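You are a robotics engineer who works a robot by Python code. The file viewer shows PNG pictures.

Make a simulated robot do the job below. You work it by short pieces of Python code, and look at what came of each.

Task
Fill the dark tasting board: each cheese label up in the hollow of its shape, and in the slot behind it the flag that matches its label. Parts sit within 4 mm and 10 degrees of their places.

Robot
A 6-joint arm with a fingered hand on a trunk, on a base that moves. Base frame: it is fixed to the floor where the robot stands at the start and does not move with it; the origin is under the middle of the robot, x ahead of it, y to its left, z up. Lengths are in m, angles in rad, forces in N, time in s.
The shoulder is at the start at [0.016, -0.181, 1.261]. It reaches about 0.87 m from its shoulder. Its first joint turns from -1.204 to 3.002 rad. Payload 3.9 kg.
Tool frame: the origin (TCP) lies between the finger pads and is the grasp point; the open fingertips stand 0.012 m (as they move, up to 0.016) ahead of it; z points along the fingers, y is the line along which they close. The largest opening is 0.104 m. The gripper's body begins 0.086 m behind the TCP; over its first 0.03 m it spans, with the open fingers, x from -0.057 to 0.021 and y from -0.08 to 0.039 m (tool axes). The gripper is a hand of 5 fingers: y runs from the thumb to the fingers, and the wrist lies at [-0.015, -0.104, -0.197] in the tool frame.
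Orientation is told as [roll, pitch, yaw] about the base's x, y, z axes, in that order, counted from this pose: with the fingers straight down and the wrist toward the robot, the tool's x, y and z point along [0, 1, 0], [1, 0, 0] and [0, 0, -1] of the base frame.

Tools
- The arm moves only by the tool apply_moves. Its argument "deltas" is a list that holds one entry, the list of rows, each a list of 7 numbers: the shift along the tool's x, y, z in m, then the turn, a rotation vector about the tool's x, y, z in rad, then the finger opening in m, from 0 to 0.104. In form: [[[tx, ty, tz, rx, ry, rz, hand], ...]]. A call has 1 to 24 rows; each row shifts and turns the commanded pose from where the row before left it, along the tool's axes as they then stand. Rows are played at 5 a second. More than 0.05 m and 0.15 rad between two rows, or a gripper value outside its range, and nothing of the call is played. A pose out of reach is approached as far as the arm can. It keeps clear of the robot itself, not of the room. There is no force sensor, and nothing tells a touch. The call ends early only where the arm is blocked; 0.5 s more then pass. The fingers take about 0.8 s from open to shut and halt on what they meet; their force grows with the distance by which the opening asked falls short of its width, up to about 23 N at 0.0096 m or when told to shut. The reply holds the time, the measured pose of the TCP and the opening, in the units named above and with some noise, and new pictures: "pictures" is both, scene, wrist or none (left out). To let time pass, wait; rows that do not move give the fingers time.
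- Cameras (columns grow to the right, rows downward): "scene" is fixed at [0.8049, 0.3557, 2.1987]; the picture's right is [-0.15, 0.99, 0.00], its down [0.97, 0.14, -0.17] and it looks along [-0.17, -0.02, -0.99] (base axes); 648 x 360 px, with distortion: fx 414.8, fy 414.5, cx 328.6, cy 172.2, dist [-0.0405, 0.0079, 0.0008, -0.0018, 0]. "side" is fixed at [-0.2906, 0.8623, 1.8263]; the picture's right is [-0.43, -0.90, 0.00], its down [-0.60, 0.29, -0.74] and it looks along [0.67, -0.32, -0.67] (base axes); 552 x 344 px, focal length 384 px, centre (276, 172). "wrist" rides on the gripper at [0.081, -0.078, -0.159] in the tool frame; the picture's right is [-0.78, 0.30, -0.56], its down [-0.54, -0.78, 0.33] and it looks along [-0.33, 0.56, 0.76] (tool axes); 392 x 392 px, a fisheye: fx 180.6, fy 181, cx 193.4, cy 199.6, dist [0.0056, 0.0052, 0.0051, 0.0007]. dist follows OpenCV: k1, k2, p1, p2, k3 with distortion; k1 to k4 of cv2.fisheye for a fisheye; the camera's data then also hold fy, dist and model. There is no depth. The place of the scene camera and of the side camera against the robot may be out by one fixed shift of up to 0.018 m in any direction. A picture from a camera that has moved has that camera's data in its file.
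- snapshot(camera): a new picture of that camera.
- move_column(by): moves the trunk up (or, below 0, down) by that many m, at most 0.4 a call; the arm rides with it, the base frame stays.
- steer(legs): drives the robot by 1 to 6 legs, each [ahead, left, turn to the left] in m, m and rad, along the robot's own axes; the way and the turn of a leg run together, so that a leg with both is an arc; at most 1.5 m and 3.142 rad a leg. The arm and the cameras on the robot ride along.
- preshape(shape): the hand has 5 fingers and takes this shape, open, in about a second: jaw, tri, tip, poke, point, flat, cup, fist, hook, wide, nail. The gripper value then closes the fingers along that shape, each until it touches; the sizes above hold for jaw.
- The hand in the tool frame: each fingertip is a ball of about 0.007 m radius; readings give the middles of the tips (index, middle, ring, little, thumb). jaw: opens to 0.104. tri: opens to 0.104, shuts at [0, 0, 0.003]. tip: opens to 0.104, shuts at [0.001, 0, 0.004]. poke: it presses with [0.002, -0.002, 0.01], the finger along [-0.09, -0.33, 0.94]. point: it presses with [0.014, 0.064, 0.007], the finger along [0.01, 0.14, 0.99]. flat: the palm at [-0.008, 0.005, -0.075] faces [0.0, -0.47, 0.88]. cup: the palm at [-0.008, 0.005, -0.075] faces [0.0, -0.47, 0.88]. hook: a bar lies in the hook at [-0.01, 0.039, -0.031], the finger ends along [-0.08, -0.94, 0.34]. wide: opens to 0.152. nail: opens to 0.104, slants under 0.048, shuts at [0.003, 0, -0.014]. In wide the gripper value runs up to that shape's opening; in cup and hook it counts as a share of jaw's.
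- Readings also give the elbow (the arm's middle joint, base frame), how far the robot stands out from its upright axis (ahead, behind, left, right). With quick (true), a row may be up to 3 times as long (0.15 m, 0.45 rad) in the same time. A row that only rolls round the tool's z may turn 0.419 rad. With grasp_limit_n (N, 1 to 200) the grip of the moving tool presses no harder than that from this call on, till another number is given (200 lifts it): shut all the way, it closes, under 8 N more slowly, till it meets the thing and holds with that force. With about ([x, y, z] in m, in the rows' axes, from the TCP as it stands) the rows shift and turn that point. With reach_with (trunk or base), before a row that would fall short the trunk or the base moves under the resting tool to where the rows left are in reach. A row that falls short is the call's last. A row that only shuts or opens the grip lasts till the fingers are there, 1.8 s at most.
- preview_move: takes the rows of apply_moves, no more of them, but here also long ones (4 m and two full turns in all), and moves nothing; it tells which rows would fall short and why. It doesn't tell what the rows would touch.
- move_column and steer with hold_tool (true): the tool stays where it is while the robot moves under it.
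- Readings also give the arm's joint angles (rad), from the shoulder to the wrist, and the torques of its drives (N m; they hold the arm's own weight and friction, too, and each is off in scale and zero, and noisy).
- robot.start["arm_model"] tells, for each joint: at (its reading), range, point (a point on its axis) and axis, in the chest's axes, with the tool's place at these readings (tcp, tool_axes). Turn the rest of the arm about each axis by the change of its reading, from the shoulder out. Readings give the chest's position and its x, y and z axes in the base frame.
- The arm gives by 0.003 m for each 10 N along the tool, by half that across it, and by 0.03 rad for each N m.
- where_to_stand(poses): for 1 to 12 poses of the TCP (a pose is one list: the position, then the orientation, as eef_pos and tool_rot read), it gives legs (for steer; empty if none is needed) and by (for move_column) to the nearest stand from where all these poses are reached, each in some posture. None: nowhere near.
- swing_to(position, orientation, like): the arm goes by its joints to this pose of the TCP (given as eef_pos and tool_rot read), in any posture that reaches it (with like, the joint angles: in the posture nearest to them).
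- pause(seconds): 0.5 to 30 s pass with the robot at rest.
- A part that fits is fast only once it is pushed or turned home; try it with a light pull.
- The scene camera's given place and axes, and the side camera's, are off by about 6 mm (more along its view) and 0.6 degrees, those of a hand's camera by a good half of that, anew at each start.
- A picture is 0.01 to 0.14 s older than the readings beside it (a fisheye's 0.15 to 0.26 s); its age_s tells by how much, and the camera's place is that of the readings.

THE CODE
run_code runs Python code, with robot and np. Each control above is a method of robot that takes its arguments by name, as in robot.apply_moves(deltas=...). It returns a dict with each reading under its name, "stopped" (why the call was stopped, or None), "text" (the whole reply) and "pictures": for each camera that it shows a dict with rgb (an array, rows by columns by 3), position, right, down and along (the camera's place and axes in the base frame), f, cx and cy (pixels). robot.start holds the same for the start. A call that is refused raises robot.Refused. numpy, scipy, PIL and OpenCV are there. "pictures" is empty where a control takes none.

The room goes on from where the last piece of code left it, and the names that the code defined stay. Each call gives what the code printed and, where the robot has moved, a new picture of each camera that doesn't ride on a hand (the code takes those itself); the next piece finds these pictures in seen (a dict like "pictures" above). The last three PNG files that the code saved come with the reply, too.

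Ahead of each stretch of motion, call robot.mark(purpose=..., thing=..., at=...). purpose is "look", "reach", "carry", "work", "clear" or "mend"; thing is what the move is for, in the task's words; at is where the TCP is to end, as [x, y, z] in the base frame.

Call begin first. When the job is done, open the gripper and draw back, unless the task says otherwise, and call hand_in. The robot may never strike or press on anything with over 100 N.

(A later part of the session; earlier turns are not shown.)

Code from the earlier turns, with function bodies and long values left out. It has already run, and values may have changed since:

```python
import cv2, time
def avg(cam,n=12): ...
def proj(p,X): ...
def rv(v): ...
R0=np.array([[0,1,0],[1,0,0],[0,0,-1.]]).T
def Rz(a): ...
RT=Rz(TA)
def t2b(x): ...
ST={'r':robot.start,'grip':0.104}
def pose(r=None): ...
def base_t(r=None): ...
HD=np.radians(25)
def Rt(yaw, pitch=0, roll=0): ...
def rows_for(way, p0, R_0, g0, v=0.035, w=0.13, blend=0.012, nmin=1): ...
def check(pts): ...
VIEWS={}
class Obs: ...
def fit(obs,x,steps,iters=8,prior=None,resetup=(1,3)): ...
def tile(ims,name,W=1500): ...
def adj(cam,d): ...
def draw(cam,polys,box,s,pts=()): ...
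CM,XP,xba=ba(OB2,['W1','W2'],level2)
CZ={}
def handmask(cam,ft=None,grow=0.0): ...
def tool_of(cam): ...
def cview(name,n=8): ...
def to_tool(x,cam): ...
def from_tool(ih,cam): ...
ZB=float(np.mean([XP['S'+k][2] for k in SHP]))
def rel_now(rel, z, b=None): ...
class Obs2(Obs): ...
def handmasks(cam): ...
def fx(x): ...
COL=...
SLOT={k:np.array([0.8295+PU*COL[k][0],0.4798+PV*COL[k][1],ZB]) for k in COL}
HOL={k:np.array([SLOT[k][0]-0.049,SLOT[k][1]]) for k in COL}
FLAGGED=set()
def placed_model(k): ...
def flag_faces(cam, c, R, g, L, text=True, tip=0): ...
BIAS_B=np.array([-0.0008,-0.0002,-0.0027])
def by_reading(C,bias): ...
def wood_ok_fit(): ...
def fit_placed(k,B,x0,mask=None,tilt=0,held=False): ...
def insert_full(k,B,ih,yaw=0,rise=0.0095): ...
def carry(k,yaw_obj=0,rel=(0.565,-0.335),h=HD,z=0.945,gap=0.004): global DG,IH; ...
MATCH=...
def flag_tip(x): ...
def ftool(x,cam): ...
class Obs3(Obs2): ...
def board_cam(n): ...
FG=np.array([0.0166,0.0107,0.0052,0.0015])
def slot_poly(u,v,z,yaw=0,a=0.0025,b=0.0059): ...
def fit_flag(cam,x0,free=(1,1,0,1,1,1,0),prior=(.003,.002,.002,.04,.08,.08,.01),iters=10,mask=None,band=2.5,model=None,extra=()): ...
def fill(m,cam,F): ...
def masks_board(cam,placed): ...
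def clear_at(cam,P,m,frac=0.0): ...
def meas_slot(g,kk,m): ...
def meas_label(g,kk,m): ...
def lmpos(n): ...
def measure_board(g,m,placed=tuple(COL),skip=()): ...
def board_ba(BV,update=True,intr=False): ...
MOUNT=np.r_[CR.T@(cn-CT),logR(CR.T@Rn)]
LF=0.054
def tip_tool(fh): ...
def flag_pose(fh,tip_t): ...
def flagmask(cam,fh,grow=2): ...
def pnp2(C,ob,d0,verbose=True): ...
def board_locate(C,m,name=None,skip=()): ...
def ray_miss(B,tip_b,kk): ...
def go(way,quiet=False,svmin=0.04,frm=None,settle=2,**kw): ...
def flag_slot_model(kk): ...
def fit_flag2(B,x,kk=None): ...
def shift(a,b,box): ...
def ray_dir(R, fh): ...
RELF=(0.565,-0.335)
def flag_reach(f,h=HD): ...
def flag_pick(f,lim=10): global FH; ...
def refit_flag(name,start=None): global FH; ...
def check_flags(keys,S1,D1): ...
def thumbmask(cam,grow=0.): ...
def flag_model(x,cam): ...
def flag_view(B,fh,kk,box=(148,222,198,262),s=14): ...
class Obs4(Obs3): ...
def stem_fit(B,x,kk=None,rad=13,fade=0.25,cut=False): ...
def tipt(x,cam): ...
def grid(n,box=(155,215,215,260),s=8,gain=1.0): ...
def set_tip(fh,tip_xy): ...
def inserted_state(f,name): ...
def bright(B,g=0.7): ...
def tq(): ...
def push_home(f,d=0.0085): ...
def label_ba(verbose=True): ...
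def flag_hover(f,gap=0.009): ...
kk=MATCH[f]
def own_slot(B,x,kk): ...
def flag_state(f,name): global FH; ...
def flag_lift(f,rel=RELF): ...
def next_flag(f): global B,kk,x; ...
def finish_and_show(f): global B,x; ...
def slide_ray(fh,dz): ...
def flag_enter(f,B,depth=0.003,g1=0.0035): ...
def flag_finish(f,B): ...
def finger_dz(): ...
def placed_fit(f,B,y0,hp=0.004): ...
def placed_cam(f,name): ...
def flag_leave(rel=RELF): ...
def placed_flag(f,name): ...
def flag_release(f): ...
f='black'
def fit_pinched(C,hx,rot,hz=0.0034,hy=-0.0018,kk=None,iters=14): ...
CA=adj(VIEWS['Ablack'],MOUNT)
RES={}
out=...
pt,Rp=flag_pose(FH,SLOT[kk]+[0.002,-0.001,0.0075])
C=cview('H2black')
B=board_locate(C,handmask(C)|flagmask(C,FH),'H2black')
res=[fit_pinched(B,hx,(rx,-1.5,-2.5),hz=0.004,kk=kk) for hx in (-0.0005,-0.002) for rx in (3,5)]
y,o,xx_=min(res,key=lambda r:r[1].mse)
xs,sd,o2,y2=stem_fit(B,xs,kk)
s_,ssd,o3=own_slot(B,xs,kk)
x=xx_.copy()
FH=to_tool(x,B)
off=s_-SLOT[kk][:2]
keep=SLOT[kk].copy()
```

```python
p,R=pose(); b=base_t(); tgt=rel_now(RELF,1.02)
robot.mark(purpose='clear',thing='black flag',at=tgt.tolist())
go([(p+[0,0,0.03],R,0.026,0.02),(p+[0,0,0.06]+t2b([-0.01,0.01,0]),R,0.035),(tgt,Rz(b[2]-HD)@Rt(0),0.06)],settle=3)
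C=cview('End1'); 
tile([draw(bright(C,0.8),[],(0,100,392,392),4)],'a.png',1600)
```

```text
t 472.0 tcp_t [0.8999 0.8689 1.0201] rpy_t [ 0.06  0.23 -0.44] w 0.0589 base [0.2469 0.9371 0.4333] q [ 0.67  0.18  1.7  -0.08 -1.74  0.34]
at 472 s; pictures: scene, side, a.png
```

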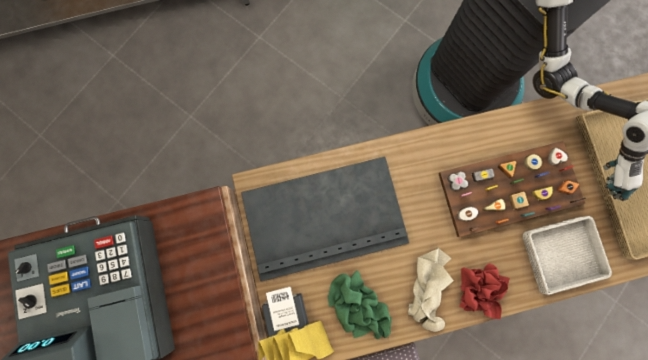

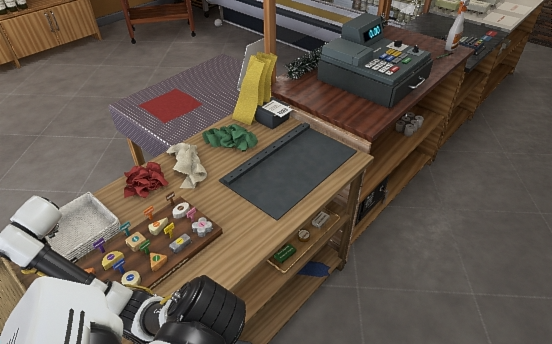

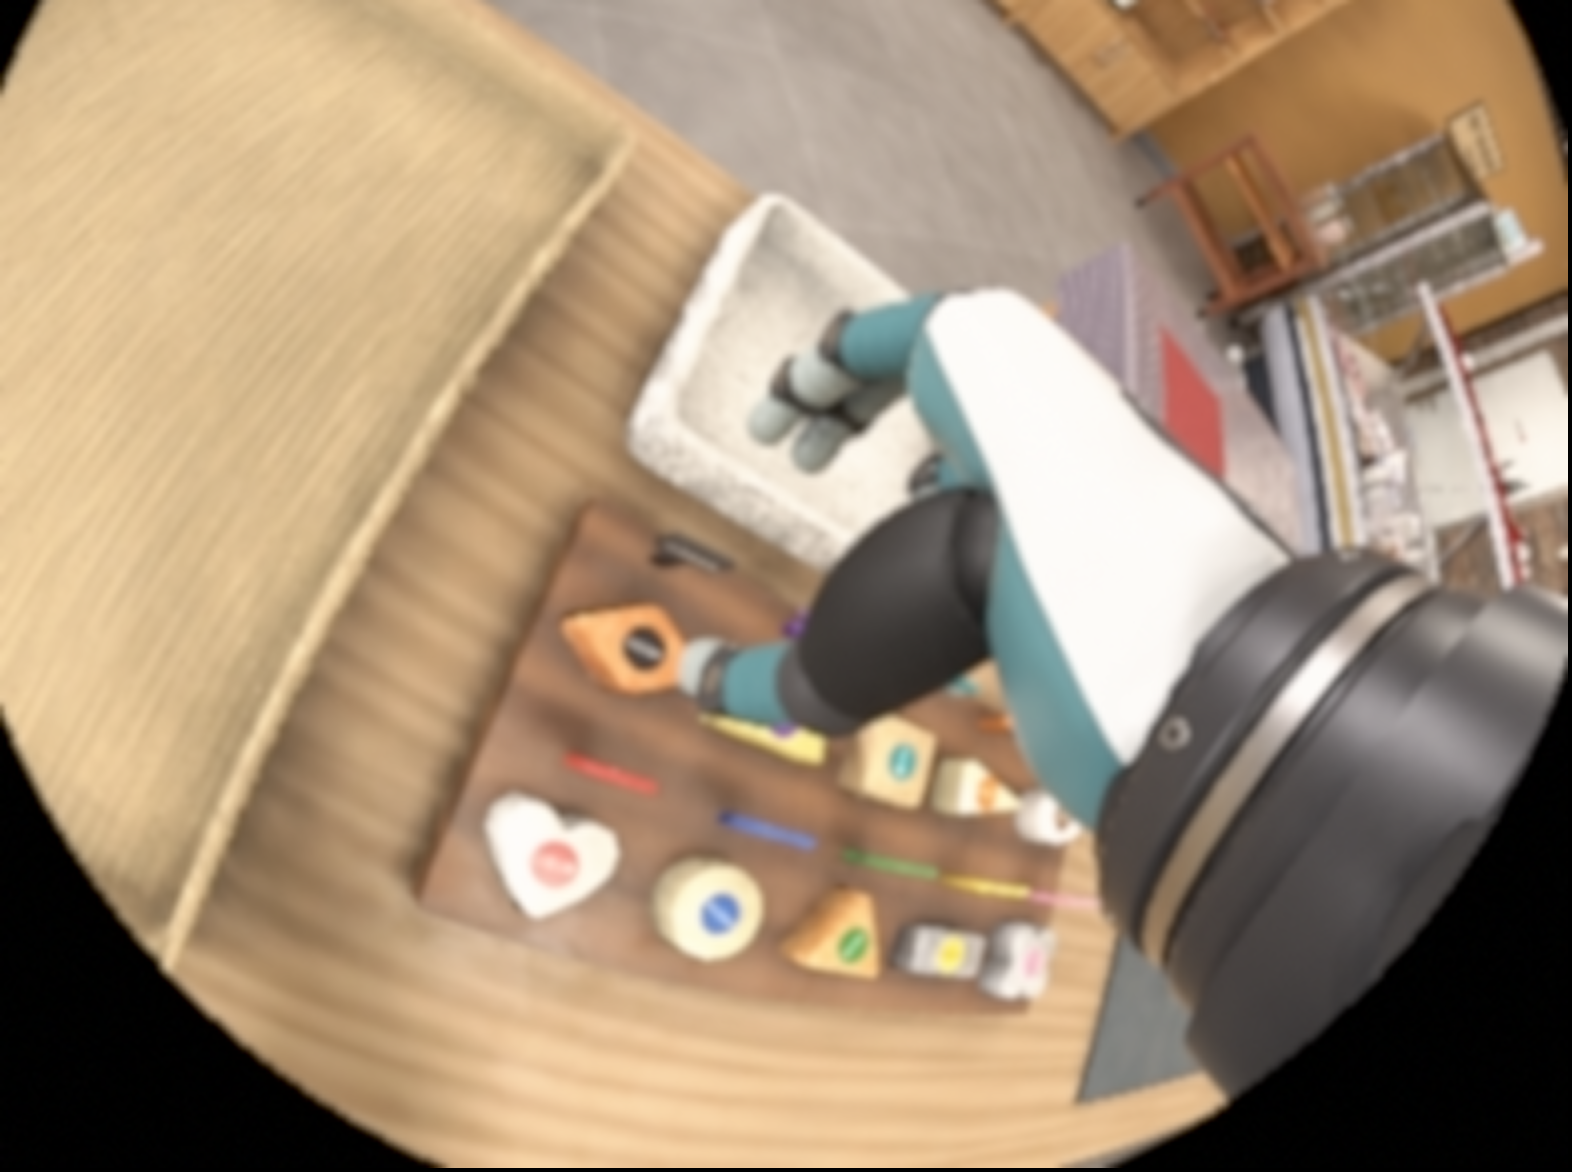

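```python
S1=avg('scene',12); D1=avg('side',12)
for c,n in((S1,'S0'),(D1,'D0')): c.update({a:CM[n][a] for a in('position','right','down','along')})
def flag_fit_multi(kk,cams,freeh=True,show=None):
    def tox(y): R=rv([y[3],y[4],0]); return np.r_[np.array([y[0],y[1],ZB])+R@[0,0,y[2]],y[5],y[3],y[4],y[2]]
    mod=lambda y,cam:flag_faces(cam,t2b(tox(y)[:3]),RT@rv([y[3],y[4],0])@Rz(y[5]),FG,y[2])
    best=None
    for tv in(-0.05,0,0.05):
        y=np.r_[SLOT[kk][:2],0.043,0,tv,0]; obs=[Obs2(c,mod,y,band=1.5,pad=3,rbf=('bg',),sp=4,scale=15) for c in cams]
        y,sd=fit(obs,y,[0,0,.001*freeh,.02,.02,.03],iters=10,prior=[1,1,.006,.08,.08,.08]); sc=sum(float(o.rms)**2 for o in obs)
        if best is None or sc<best[0]: best=(sc,y,sd,obs)
    sc,y,sd,obs=best; xx=tox(y)
    print(kk.ljust(8),'head off',((xx[:2]-SLOT[kk][:2])*1000).round(1),'height',round(y[2]*1000,1),'tilt,yaw',np.degrees(y[3:]).round(1),'sd',np.degrees(sd[3:]).round(1),[round(float(o.rms),1) for o in obs]); return xx
print('scene only'); FS={k:flag_fit_multi(k,[S1],False) for k in COL}
print('scene+side'); FD={k:flag_fit_multi(k,[S1,D1]) for k in COL if k not in('heart','diamond')}
up0=lambda k:np.array([*SLOT[k][:2],ZB+0.043,0,0,0,0.043])
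tile([draw(bright(S1,0.8),[],(435,135,595,240),9),draw(bright(S1,0.8),[(flag_model(up0(k),S1)[-2][0],(255,255,255)) for k in COL],(435,135,595,240),9)],'a.png',1500)
tile([draw(bright(D1,0.8),[],(70,185,230,300),9),draw(bright(D1,0.8),[(flag_model(up0(k),D1)[-2][0],(255,255,255)) for k in COL],(70,185,230,300),9)],'b.png',1500)
```

```text
scene only
clover   head off [0.  1.8] height 43.0 tilt,yaw [-2.4  0.1  3.3] sd [0.6 0.2 0.5] [1.8]
rect     head off [-0.3  1. ] height 43.0 tilt,yaw [-1.3 -0.4  3.6] sd [0.6 0.3 0.6] [2.2]
tri      head off [0.  0.1] height 43.0 tilt,yaw [-0.1  0.   3. ] sd [0.5 0.3 0.9] [1.2]
round    head off [-0.1  0.9] height 43.0 tilt,yaw [-1.2 -0.1  5.6] sd [0.6 0.5 1.3] [1.6]
heart    head off [-0.7 -1.3] height 43.0 tilt,yaw [ 1.7 -1.   4.3] sd [0.9 0.8 1.9] [1.7]
oval     head off [-2.5  1.3] height 43.0 tilt,yaw [-1.7 -3.3  1.2] sd [1.3 0.8 2.1] [1.5]
wedge    head off [-0.3  0.6] height 43.0 tilt,yaw [-0.8 -0.4  2.5] sd [0.5 0.3 0.8] [1.7]
square   head off [-0.4 -0.3] height 43.0 tilt,yaw [ 0.4 -0.5 -0. ] sd [0.5 0.3 0.8] [1.6]
half     head off [ 0.8 -0.6] height 43.0 tilt,yaw [ 0.8  1.1 -1.7] sd [0.6 0.5 1.7] [1.4]
diamond  head off [-1.3 -4.8] height 43.0 tilt,yaw [ 6.4 -1.7  0.1] sd [1.3 0.8 1.9] [1.7]
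scene+side
clover   head off [-0.1  0.3] height 43.1 tilt,yaw [-0.4 -0.1  2.8] sd [0.4 0.3 0.7] [2.2, 6.4]
rect     head off [-0.3 -0.1] height 43.5 tilt,yaw [ 0.1 -0.3  2.6] sd [0.5 0.3 0.8] [3.2, 5.9]
tri      head off [-0.1  0.6] height 42.5 tilt,yaw [-0.8 -0.1  1.7] sd [0.5 0.5 0.9] [1.4, 5.5]
round    head off [0.2 0.5] height 41.6 tilt,yaw [-0.7  0.3  0.9] sd [0.4 0.6 0.9] [1.7, 5.6]
oval     head off [2.6 0.1] height 43.9 tilt,yaw [-0.1  3.4  0.9] sd [0.4 0.7 0.9] [1.9, 4.4]
wedge    head off [-0.4  0.4] height 43.1 tilt,yaw [-0.5 -0.6  1.3] sd [0.4 0.4 0.8] [1.9, 5.9]
square   head off [-0.3  0.4] height 42.7 tilt,yaw [-0.5 -0.4  1.3] sd [0.3 0.5 1. ] [1.7, 6.4]
half     head off [0.6 0.7] height 43.1 tilt,yaw [-0.9  0.8  2.5] sd [0.4 0.9 1.1] [1.7, 5.9]
at 472 s; pictures: a.png
```

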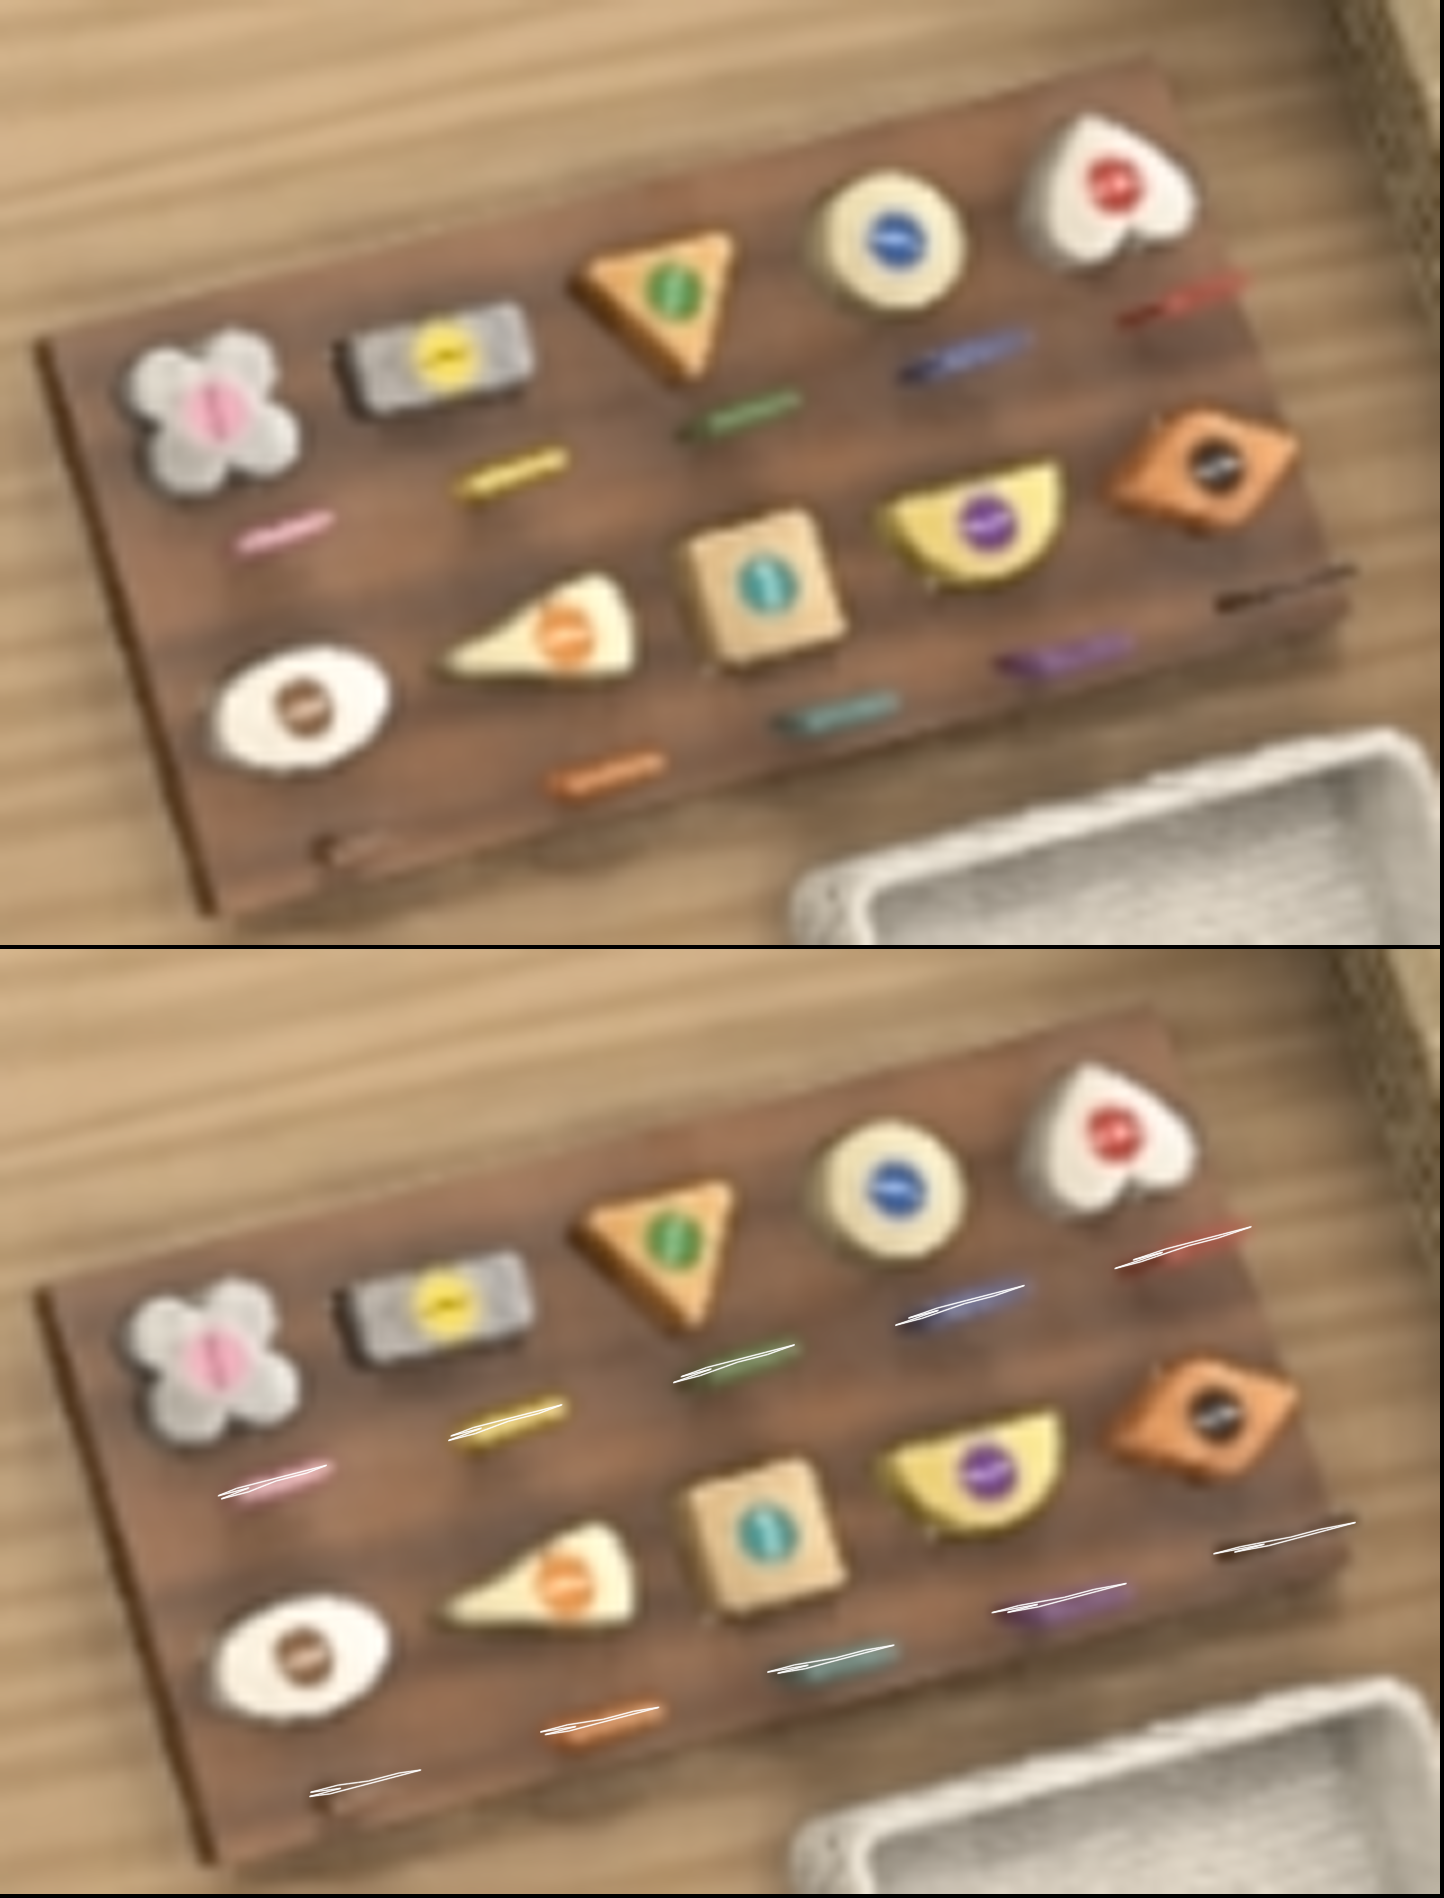

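```python
names=list(VIEWS); i0=names.index('Obrown') if 'Obrown' in names else -25; names=names[i0:]; print(names)
ims=[]
for n in names:
    C=adj(VIEWS[n],MOUNT); g=by_reading(C,BIAS_B); uv=proj(g,t2b(up0('oval')[:3]))[0]; 
    if not np.all(np.isfinite(uv)): continue
    dist=np.linalg.norm(g['position']-t2b(up0('oval')[:3]))
    if not(20<uv[0]<372 and 20<uv[1]<372): continue
    hm=handmask(C)[int(uv[1]),int(uv[0])]
    print(n,uv.round(0),round(dist,3),'hidden' if hm else '')
    if not hm and dist<0.5:
        x0,y0=int(uv[0])-20,int(uv[1])-20; im=draw(bright(g),[],(x0,y0,x0+40,y0+40),8); cv2.putText(im,n,(3,15),0,0.5,(255,255,255)); ims.append(im)
ims+=[draw(bright(D1,0.8),[],(130,185,210,225),10),draw(bright(D1,0.8),[(flag_model(up0(k),D1)[-2][0],(255,255,255)) for k in COL],(130,185,210,225),10)]
tile(ims,'a.png',1650)
```

```text
['Obrown', 'Gorange', 'Lorange', 'Aorange', 'Horange', 'Oorange', 'Gteal', 'Lteal', 'Ateal', 'Hteal', 'Oteal', 'O2teal', 'O3teal', 'Vteal', 'Gblue', 'Lblue', 'Ablue', 'Hblue', 'I1blue', 'I2blue', 'Oblue', 'Vblue', 'Gpurple', 'Lpurple', 'Apurple', 'Hpurple', 'Opurple', 'Vpurple', 'Gred', 'Lred', 'Ared', 'Hred', 'Ored', 'O2red', 'Vred', 'Gblack', 'Lblack', 'Ablack', 'Hblack', 'H2black', 'Oblack', 'End1']
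Obrown [187. 240.] 0.2 
Aorange [203. 270.] 0.309 
Horange [227. 268.] 0.263 
Oorange [239. 267.] 0.249 hidden
Ateal [238. 288.] 0.368 
Hteal [263. 275.] 0.331 hidden
Oteal [276. 274.] 0.32 hidden
O2teal [276. 274.] 0.32 hidden
O3teal [276. 279.] 0.318 hidden
Vteal [268. 270.] 0.387 hidden
Ablue [266. 251.] 0.463 hidden
Hblue [289. 248.] 0.437 hidden
I1blue [293. 246.] 0.434 hidden
I2blue [297. 245.] 0.43 hidden
Oblue [297. 245.] 0.43 hidden
Vblue [281. 247.] 0.446 hidden
Apurple [260. 295.] 0.427 hidden
Hpurple [286. 294.] 0.399 hidden
Opurple [297. 293.] 0.391 hidden
Vpurple [286. 278.] 0.455 hidden
Ared [282. 262.] 0.536 hidden
Hred [302. 257.] 0.507 hidden
Ored [310. 255.] 0.501 hidden
O2red [310. 255.] 0.501 hidden
Vred [294. 259.] 0.512 hidden
Ablack [278. 302.] 0.495 hidden
Hblack [296. 298.] 0.488 hidden
H2black [305. 295.] 0.476 hidden
Oblack [315. 294.] 0.471 hidden
End1 [275. 288.] 0.567 hidden
at 472 s; pictures: a.png
```

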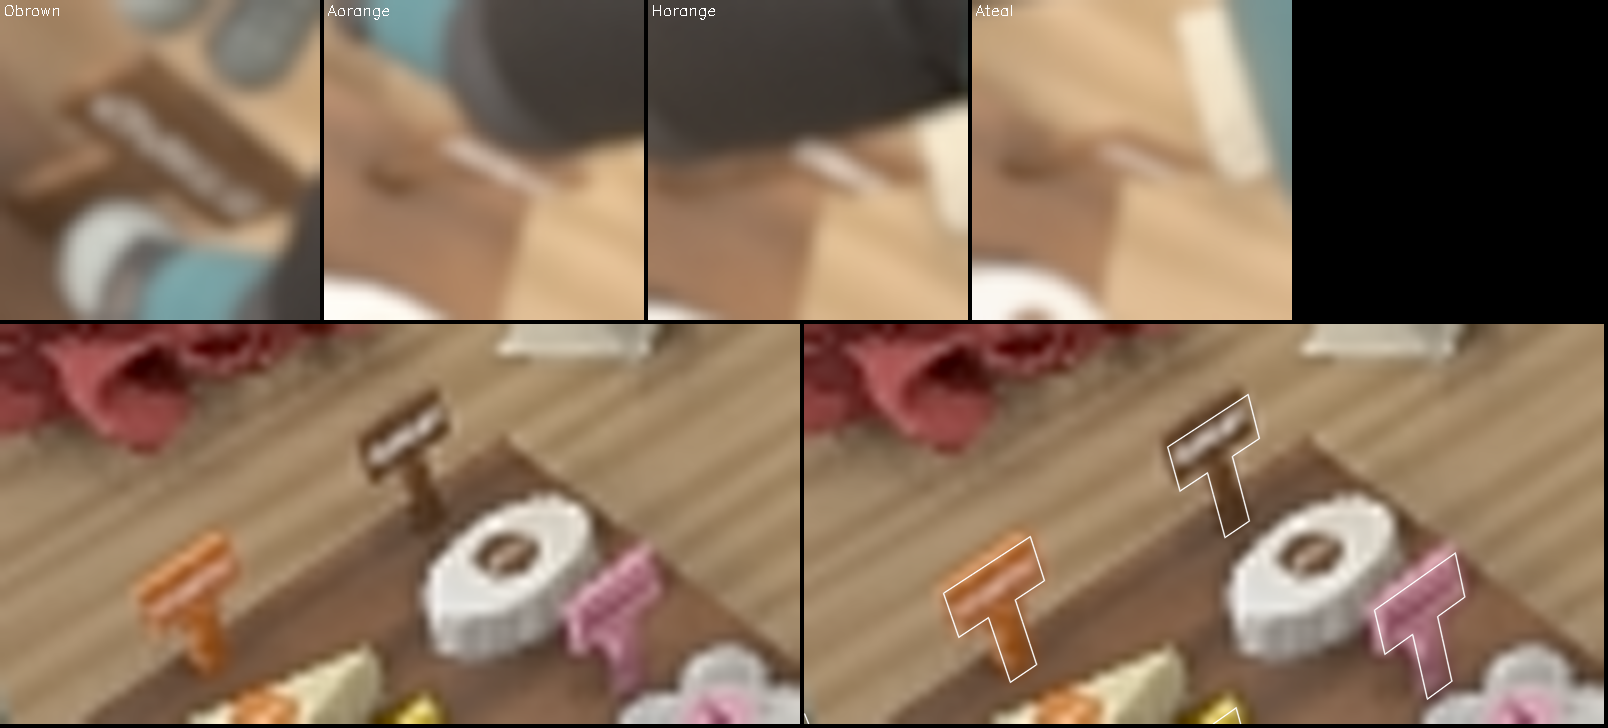

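```python
print('side only, height fixed')
for k in ('clover','rect','wedge','square','oval'): flag_fit_multi(k,[D1],False)
def wrist_flag(f,Bc,starts=(-4,0,4),hfree=False,mask=None):
    kk=MATCH[f]
    def tox(y):
        R=rv([y[3],y[4],0]); return np.r_[np.array([y[0],y[1],ZB])+R@[0,0,y[2]],y[5],y[3],y[4],y[2]]
    mod=lambda y,cam:[(slot_poly(*SLOT[kk]),{'slot':1,'_nobox':1})]+flag_faces(cam,t2b(tox(y)[:3]),RT@rv([y[3],y[4],0])@Rz(y[5]),FG,y[2])
    best=None
    for tv in starts:
        y=np.r_[SLOT[kk][:2],0.043,0,np.radians(tv),0]; a,bm=handmasks(Bc)
        o=Obs3(Bc,mod,y,band=2.5,pad=5,mask=a if mask is None else mask,rbf=('bg',),sp=6,scale=8,extra=[bm])
        y,sd=fit([o],y,[.0003,.0003,.0006*hfree,.01,.01,.02],iters=14,prior=[.0005,.0005,.002,.08,.1,.06],resetup=(1,3,5,8))
        if best is None or o.mse<best[0]: best=(o.mse,y,sd,o)
    m,y,sd,o=best; xx=tox(y); print(f,'foot',((y[:2]-SLOT[kk][:2])*1000).round(1),'head off',((xx[:2]-SLOT[kk][:2])*1000).round(1),'tilt,yaw',np.degrees(y[3:]).round(1),'sd',np.degrees(sd[3:]).round(1),round(m,1)); return o.vis(y,8)
ims=[]
FL=FLAGGED
for n in ('Aorange','Horange','Ateal'):
    C=adj(VIEWS[n],MOUNT)
    try:
        Bc=board_locate(C,handmask(C)); ims.append(wrist_flag('brown',Bc))
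    except Exception as e: print(n,'ERR',e)
C=adj(VIEWS['End1'],MOUNT); Bc=board_locate(C,handmask(C))
for f_ in ('black','red','blue'): ims.append(wrist_flag(f_,Bc))
tile(ims,'a.png',1650)
```

```text
side only, height fixed
clover   head off [-0.1  0.8] height 43.0 tilt,yaw [-1.  -0.1  1.8] sd [0.7 0.4 1.2] [6.2]
rect     head off [-0. -0.] height 43.0 tilt,yaw [ 0.  -0.   1.1] sd [0.7 0.3 1.4] [5.6]
wedge    head off [-0.4  0.4] height 43.0 tilt,yaw [-0.5 -0.5  0.8] sd [0.6 0.3 1.4] [5.9]
square   head off [-0.5  0.5] height 43.0 tilt,yaw [-0.6 -0.7  0.8] sd [0.4 0.3 1.2] [6.5]
oval     head off [ 3.7 -0.4] height 43.0 tilt,yaw [0.5 4.9 1.8] sd [0.4 0.3 1.1] [4.4]
pnp mm [-1.4  2.7  1.2] deg [0.06 0.01 0.25] sd [0.26 0.28 0.32] {'Lclover': 0.3, 'Lrect': 0.36, 'Ltri': 0.3, 'Loval': 0.26, 'Lwedge': 0.25, 'Lsquare': 0.2, 'Lhalf': 0.08}
brown foot [ 0.9 -0.2] head off [2.1 1. ] tilt,yaw [-1.5  1.5 -0.4] sd [0.6 0.4 0.6] 6.6
pnp mm [-0.8  1.9 -0.1] deg [ 0.06 -0.09 -0.04] sd [0.14 0.17 0.25] {'Lclover': 0.08, 'Lrect': 0.33, 'Loval': 0.22, 'Lwedge': 0.11, 'Lsquare': 0.34, 'Lhalf': 0.12}
brown foot [0.4 0.5] head off [ 2.5 -0.6] tilt,yaw [1.5 2.8 0.3] sd [1.  0.5 0.9] 5.9
pnp mm [-1.4 -0.  -0.5] deg [ 0.02 -0.03 -0.01] sd [0.23 0.25 0.31] {'Lrect': 0.22, 'Ltri': 0.35, 'Lround': 0.41, 'Lwedge': 0.11, 'Lsquare': 0.22, 'Lhalf': 0.08, 'Ldiamond': 0.02}
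brown foot [-0.3 -0.4] head off [2.5 0.7] tilt,yaw [-1.4  3.8  2.6] sd [0.5 0.4 0.7] 5.1
pnp mm [-0.6 -0.1  2.5] deg [-0.01  0.01 -0.02] sd [0.38 0.53 1.03] {'Lheart': 0.09, 'Ldiamond': 0.11}
black foot [0.4 0.6] head off [-2.8  0.6] tilt,yaw [ 0.  -4.3  3.9] sd [0.4 0.3 0.5] 2.3
red foot [-0.2  0.1] head off [-0.7  0. ] tilt,yaw [ 0.1 -0.7  3. ] sd [0.5 0.3 0.3] 1.5
blue foot [0.  0.4] head off [-0.6  0.1] tilt,yaw [ 0.4 -0.8 -0.4] sd [0.2 0.2 0.3] 2.2
at 472 s; pictures: a.png
```

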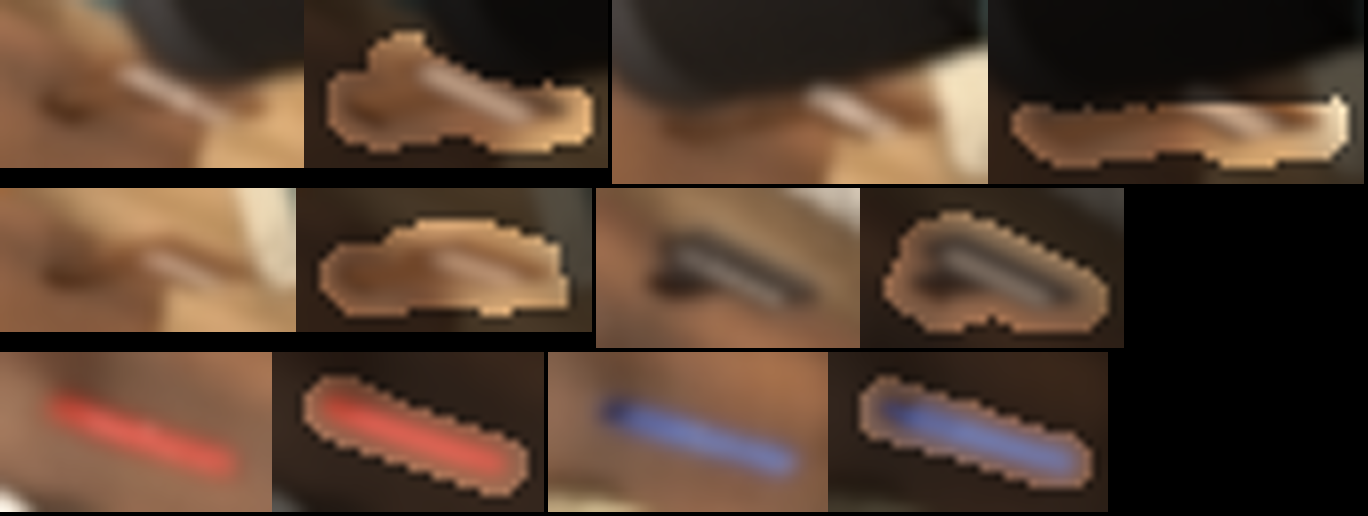

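```python
def joint(f,wcams,fixed,tv0):
    kk=MATCH[f]
    def tox(y):
        R=rv([y[3],y[4],0]); return np.r_[np.array([y[0],y[1],ZB])+R@[0,0,y[2]],y[5],y[3],y[4],y[2]]
    m0=lambda y,cam:flag_faces(cam,t2b(tox(y)[:3]),RT@rv([y[3],y[4],0])@Rz(y[5]),FG,y[2])
    mod=lambda y,cam:[(slot_poly(*SLOT[kk]),{'slot':1,'_nobox':1})]+m0(y,cam)
    y=np.r_[SLOT[kk][:2],0.043,0,np.radians(tv0),0]; obs=[]
    for Bc in wcams:
        a,bm=handmasks(Bc); obs.append(Obs3(Bc,mod,y,band=2.5,pad=5,mask=a,rbf=('bg',),sp=6,scale=8,extra=[bm]))
    obs+=[Obs2(c,m0,y,band=1.5,pad=3,rbf=('bg',),sp=4,scale=15) for c in fixed]
    y,sd=fit(obs,y,[.0003,.0003,.0006,.01,.01,.02],iters=14,prior=[.0005,.0005,.005,.08,.1,.06],resetup=(1,3,5,8)); xx=tox(y)
    print(f,'foot',((y[:2]-SLOT[kk][:2])*1000).round(1),'head off',((xx[:2]-SLOT[kk][:2])*1000).round(1),'height',round(y[2]*1000,1),'+-',round(sd[2]*1000,1),'tilt,yaw',np.degrees(y[3:]).round(1))
def bc(n): C=adj(VIEWS[n],MOUNT); return board_locate(C,handmask(C))
joint('brown',[bc(n) for n in('Aorange','Horange','Ateal')],[D1],3)
joint('black',[bc('Oblack'),bc('End1')],[],-3)
for k in COL:
    cams=(S1,D1) if k not in('heart','diamond','round') else (S1,)
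    x0=np.array([*HOL[k],CZ[k][2]+0.008,0,0,0]); obs=[Obs(c,placed_model(k),x0,band=2,pad=4) for c in cams]
    xx,sd=fit(obs,x0,[.0005,.0005,.0006*(len(cams)>1),0 if k=='round' else .02,0,0]); print(k,'err mm',((xx[:2]-HOL[k])*1000).round(1),'rise',round((xx[2]-CZ[k][2])*1000,1),'yaw',round(np.degrees(xx[3]),1))
a=robot.start['pictures']['scene']['rgb'].astype(np.float32); b_=S1['rgb'].astype(np.float32)
tile([cv2.resize(a,None,fx=2,fy=2).astype(np.uint8),cv2.resize(b_,None,fx=2,fy=2).astype(np.uint8)],'a.png',1400)
```

```text
pnp mm [-1.4  2.7  1.2] deg [0.06 0.01 0.25] sd [0.26 0.28 0.32] {'Lclover': 0.3, 'Lrect': 0.36, 'Ltri': 0.3, 'Loval': 0.26, 'Lwedge': 0.25, 'Lsquare': 0.2, 'Lhalf': 0.08}
pnp mm [-0.8  1.9 -0.1] deg [ 0.06 -0.09 -0.04] sd [0.14 0.17 0.25] {'Lclover': 0.08, 'Lrect': 0.33, 'Loval': 0.22, 'Lwedge': 0.11, 'Lsquare': 0.34, 'Lhalf': 0.12}
pnp mm [-1.4 -0.  -0.5] deg [ 0.02 -0.03 -0.01] sd [0.23 0.25 0.31] {'Lrect': 0.22, 'Ltri': 0.35, 'Lround': 0.41, 'Lwedge': 0.11, 'Lsquare': 0.22, 'Lhalf': 0.08, 'Ldiamond': 0.02}
brown foot [ 1.2 -0.3] head off [1.7 0.9] height 44.5 +- 0.2 tilt,yaw [-1.6  0.7  0.6]
pnp mm [-1.  -1.7 -0.5] deg [ 0.15  0.03 -0.02] sd [0.13 0.24 0.38] {'Ltri': 0.07, 'Lheart': 2.99, 'Lhalf': 0.09, 'Ldiamond': 0.16}
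pnp mm [-0.6 -0.1  2.5] deg [-0.01  0.01 -0.02] sd [0.38 0.53 1.03] {'Lheart': 0.09, 'Ldiamond': 0.11}
black foot [0.3 0.7] head off [-2.7  0.3] height 42.5 +- 0.4 tilt,yaw [ 0.5 -4.   3.2]
clover err mm [-0.5  0.7] rise 8.7 yaw 0.4
rect err mm [0.8 1.3] rise 8.4 yaw -0.5
tri err mm [-1.   0.4] rise 7.9 yaw -0.4
round err mm [0.5 0. ] rise 8.0 yaw 0.0
heart err mm [ 0.4 -0.5] rise 8.0 yaw 1.9
oval err mm [0.5 0.3] rise 9.1 yaw 3.4
wedge err mm [-1.1  2.3] rise 7.9 yaw -0.3
square err mm [-0.1  0.3] rise 8.3 yaw -0.3
half err mm [-1.4 -0.4] rise 7.6 yaw 0.3
diamond err mm [-0.2 -1.8] rise 8.0 yaw 2.5
at 472 s; pictures: a.png
```

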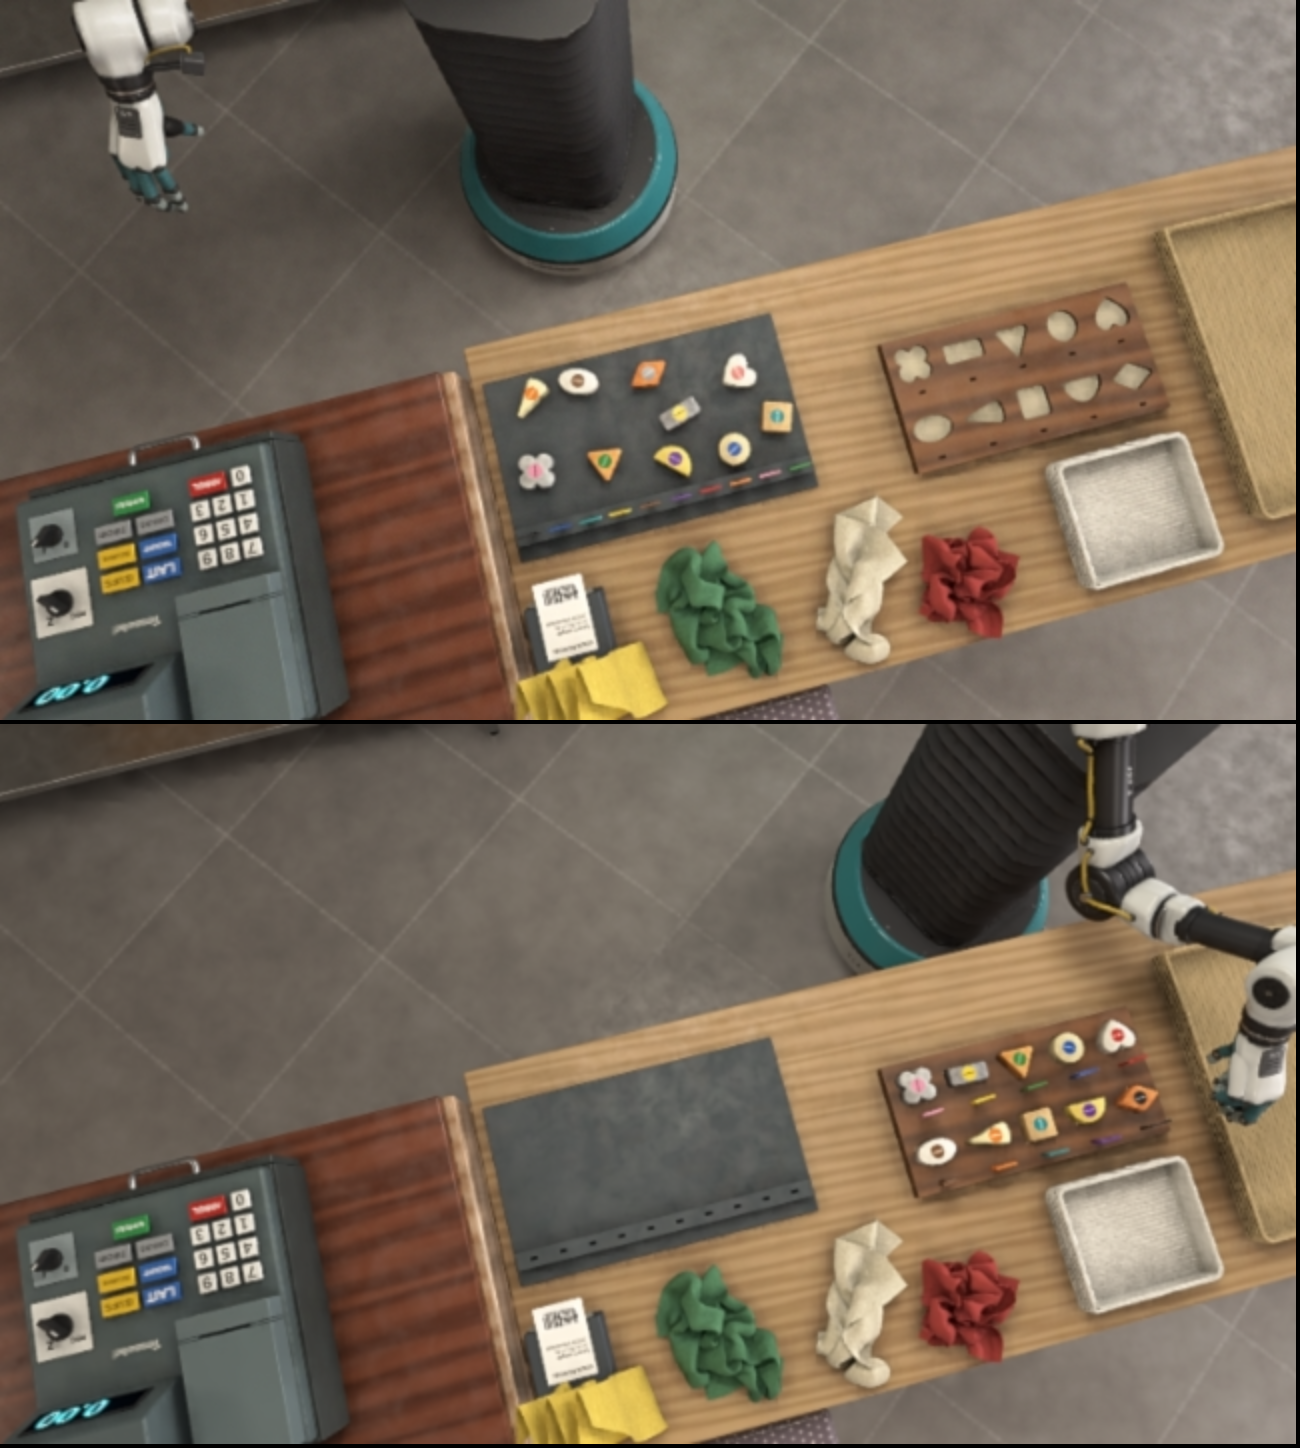

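```python
p,R=pose(); tgt=rel_now((RELF[0]-0.07,RELF[1]-0.03),1.10)
robot.mark(purpose='clear',thing='tasting board',at=tgt.tolist())
go([(tgt,R,0.10)],settle=2)
S2=avg('scene',6); print('change on the board',np.abs(S2['rgb'][140:236,438:585].astype(float)-S1['rgb'][140:236,438:585]).mean().round(2))
tile([draw(bright(S2,0.8),[],(435,135,595,240),8)],'a.png',1400)
```

```text
Traceback (most recent call last):
  File "code119", line 3, in <module>
    go([(tgt,R,0.10)],settle=2)
    ~~^^^^^^^^^^^^^^^^^^^^^^^^^
  File "code71", line 7, in go
    if c[0]>1e-3 or c[1]<svmin: raise Exception(f'path not safe {c}')
                                ^^^^^^^^^^^^^^^^^^^^^^^^^^^^^^^^^^^^^
Exception: path not safe (np.float64(0.015508913464966502), np.float64(0.07631680477480525), np.float64(0.0))
at 472 s; pictures: none, as the robot has not moved
```

```python
p,R=pose(); b=base_t(); done=False
for d,z,pit in ((0.04,1.10,-12),(0.0,1.10,-12),(0.04,1.10,12),(0.0,1.10,12),(0.0,1.08,0)):
    tgt=rel_now((RELF[0]-d,RELF[1]-0.02),z); Rn=Rz(b[2]-HD)@Rt(0,pit)
    rows,pts=rows_for([(tgt,Rn,0.10)],p,R,ST['grip']); c=check(pts); pv=robot.preview_move(deltas=[rows])
    good=c[0]<1e-3 and c[1]>0.04 and 'every row is in reach' in pv['text']; print(d,z,pit,np.round(c,4),good)
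    if good:
        robot.mark(purpose='clear',thing='tasting board',at=tgt.tolist()); go([(tgt,Rn,0.10)],settle=2); done=True; break
S2=avg('scene',6); print('change on the board',np.abs(S2['rgb'][140:236,438:585].astype(float)-S1['rgb'][140:236,438:585]).mean().round(2))
tile([draw(bright(S2,0.8),[],(435,135,595,240),8)],'a.png',1400)
```

```text
0.04 1.1 -12 [0.     0.0888 0.2044] True
t 473.3 tcp_t [0.8716 0.8352 1.1002] rpy_t [  0.17 -11.92  -0.1 ] w 0.0945 base [0.2469 0.9371 0.4333] q [ 0.62  0.28  2.02 -0.04 -1.81  0.35]
change on the board 0.93
at 473 s; pictures: scene, side, a.png
```

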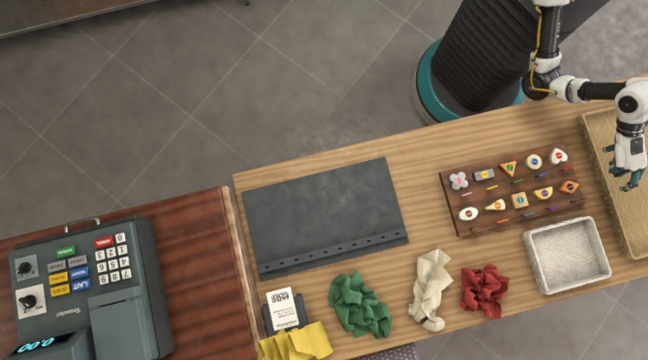

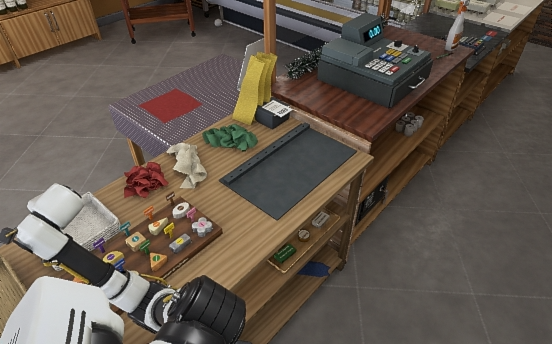

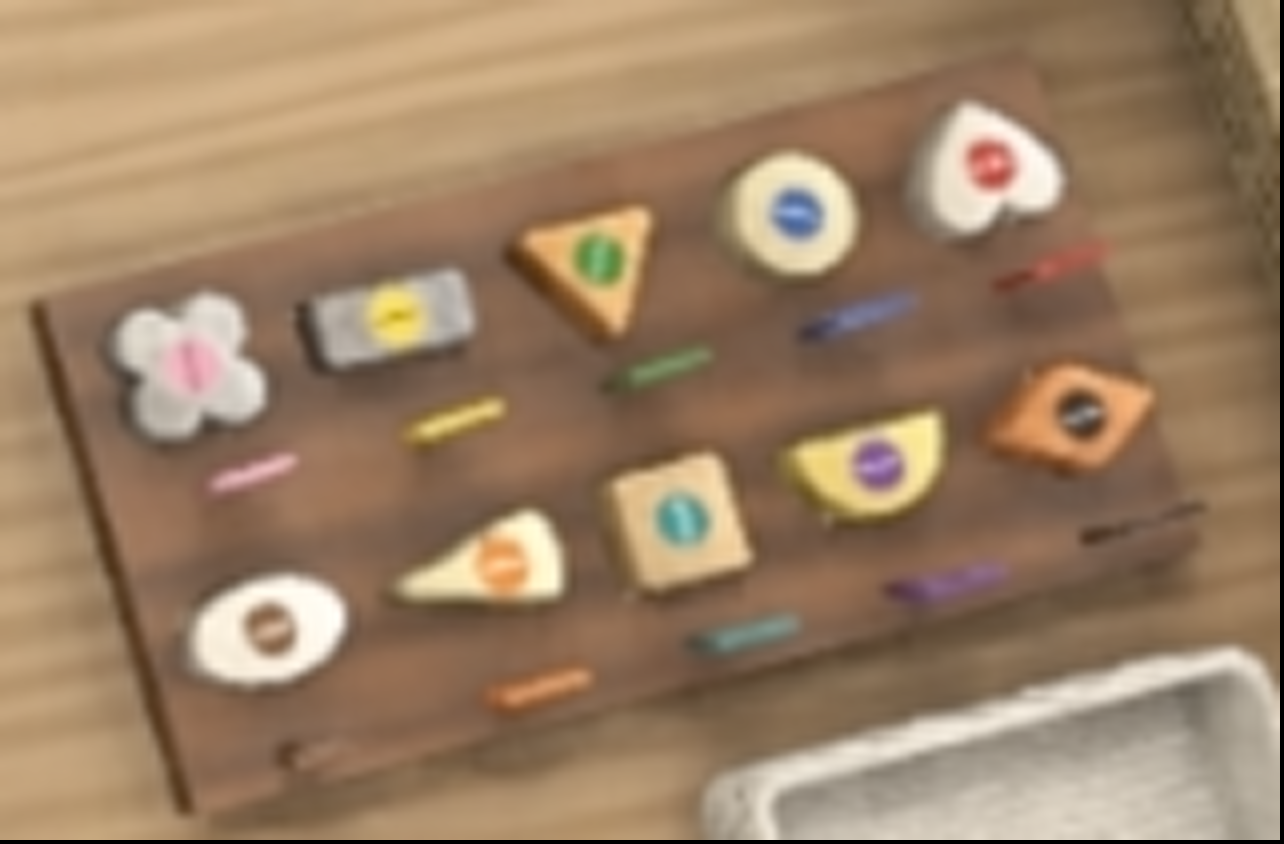

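Request:
hand_in()

```text
Handed in.
```

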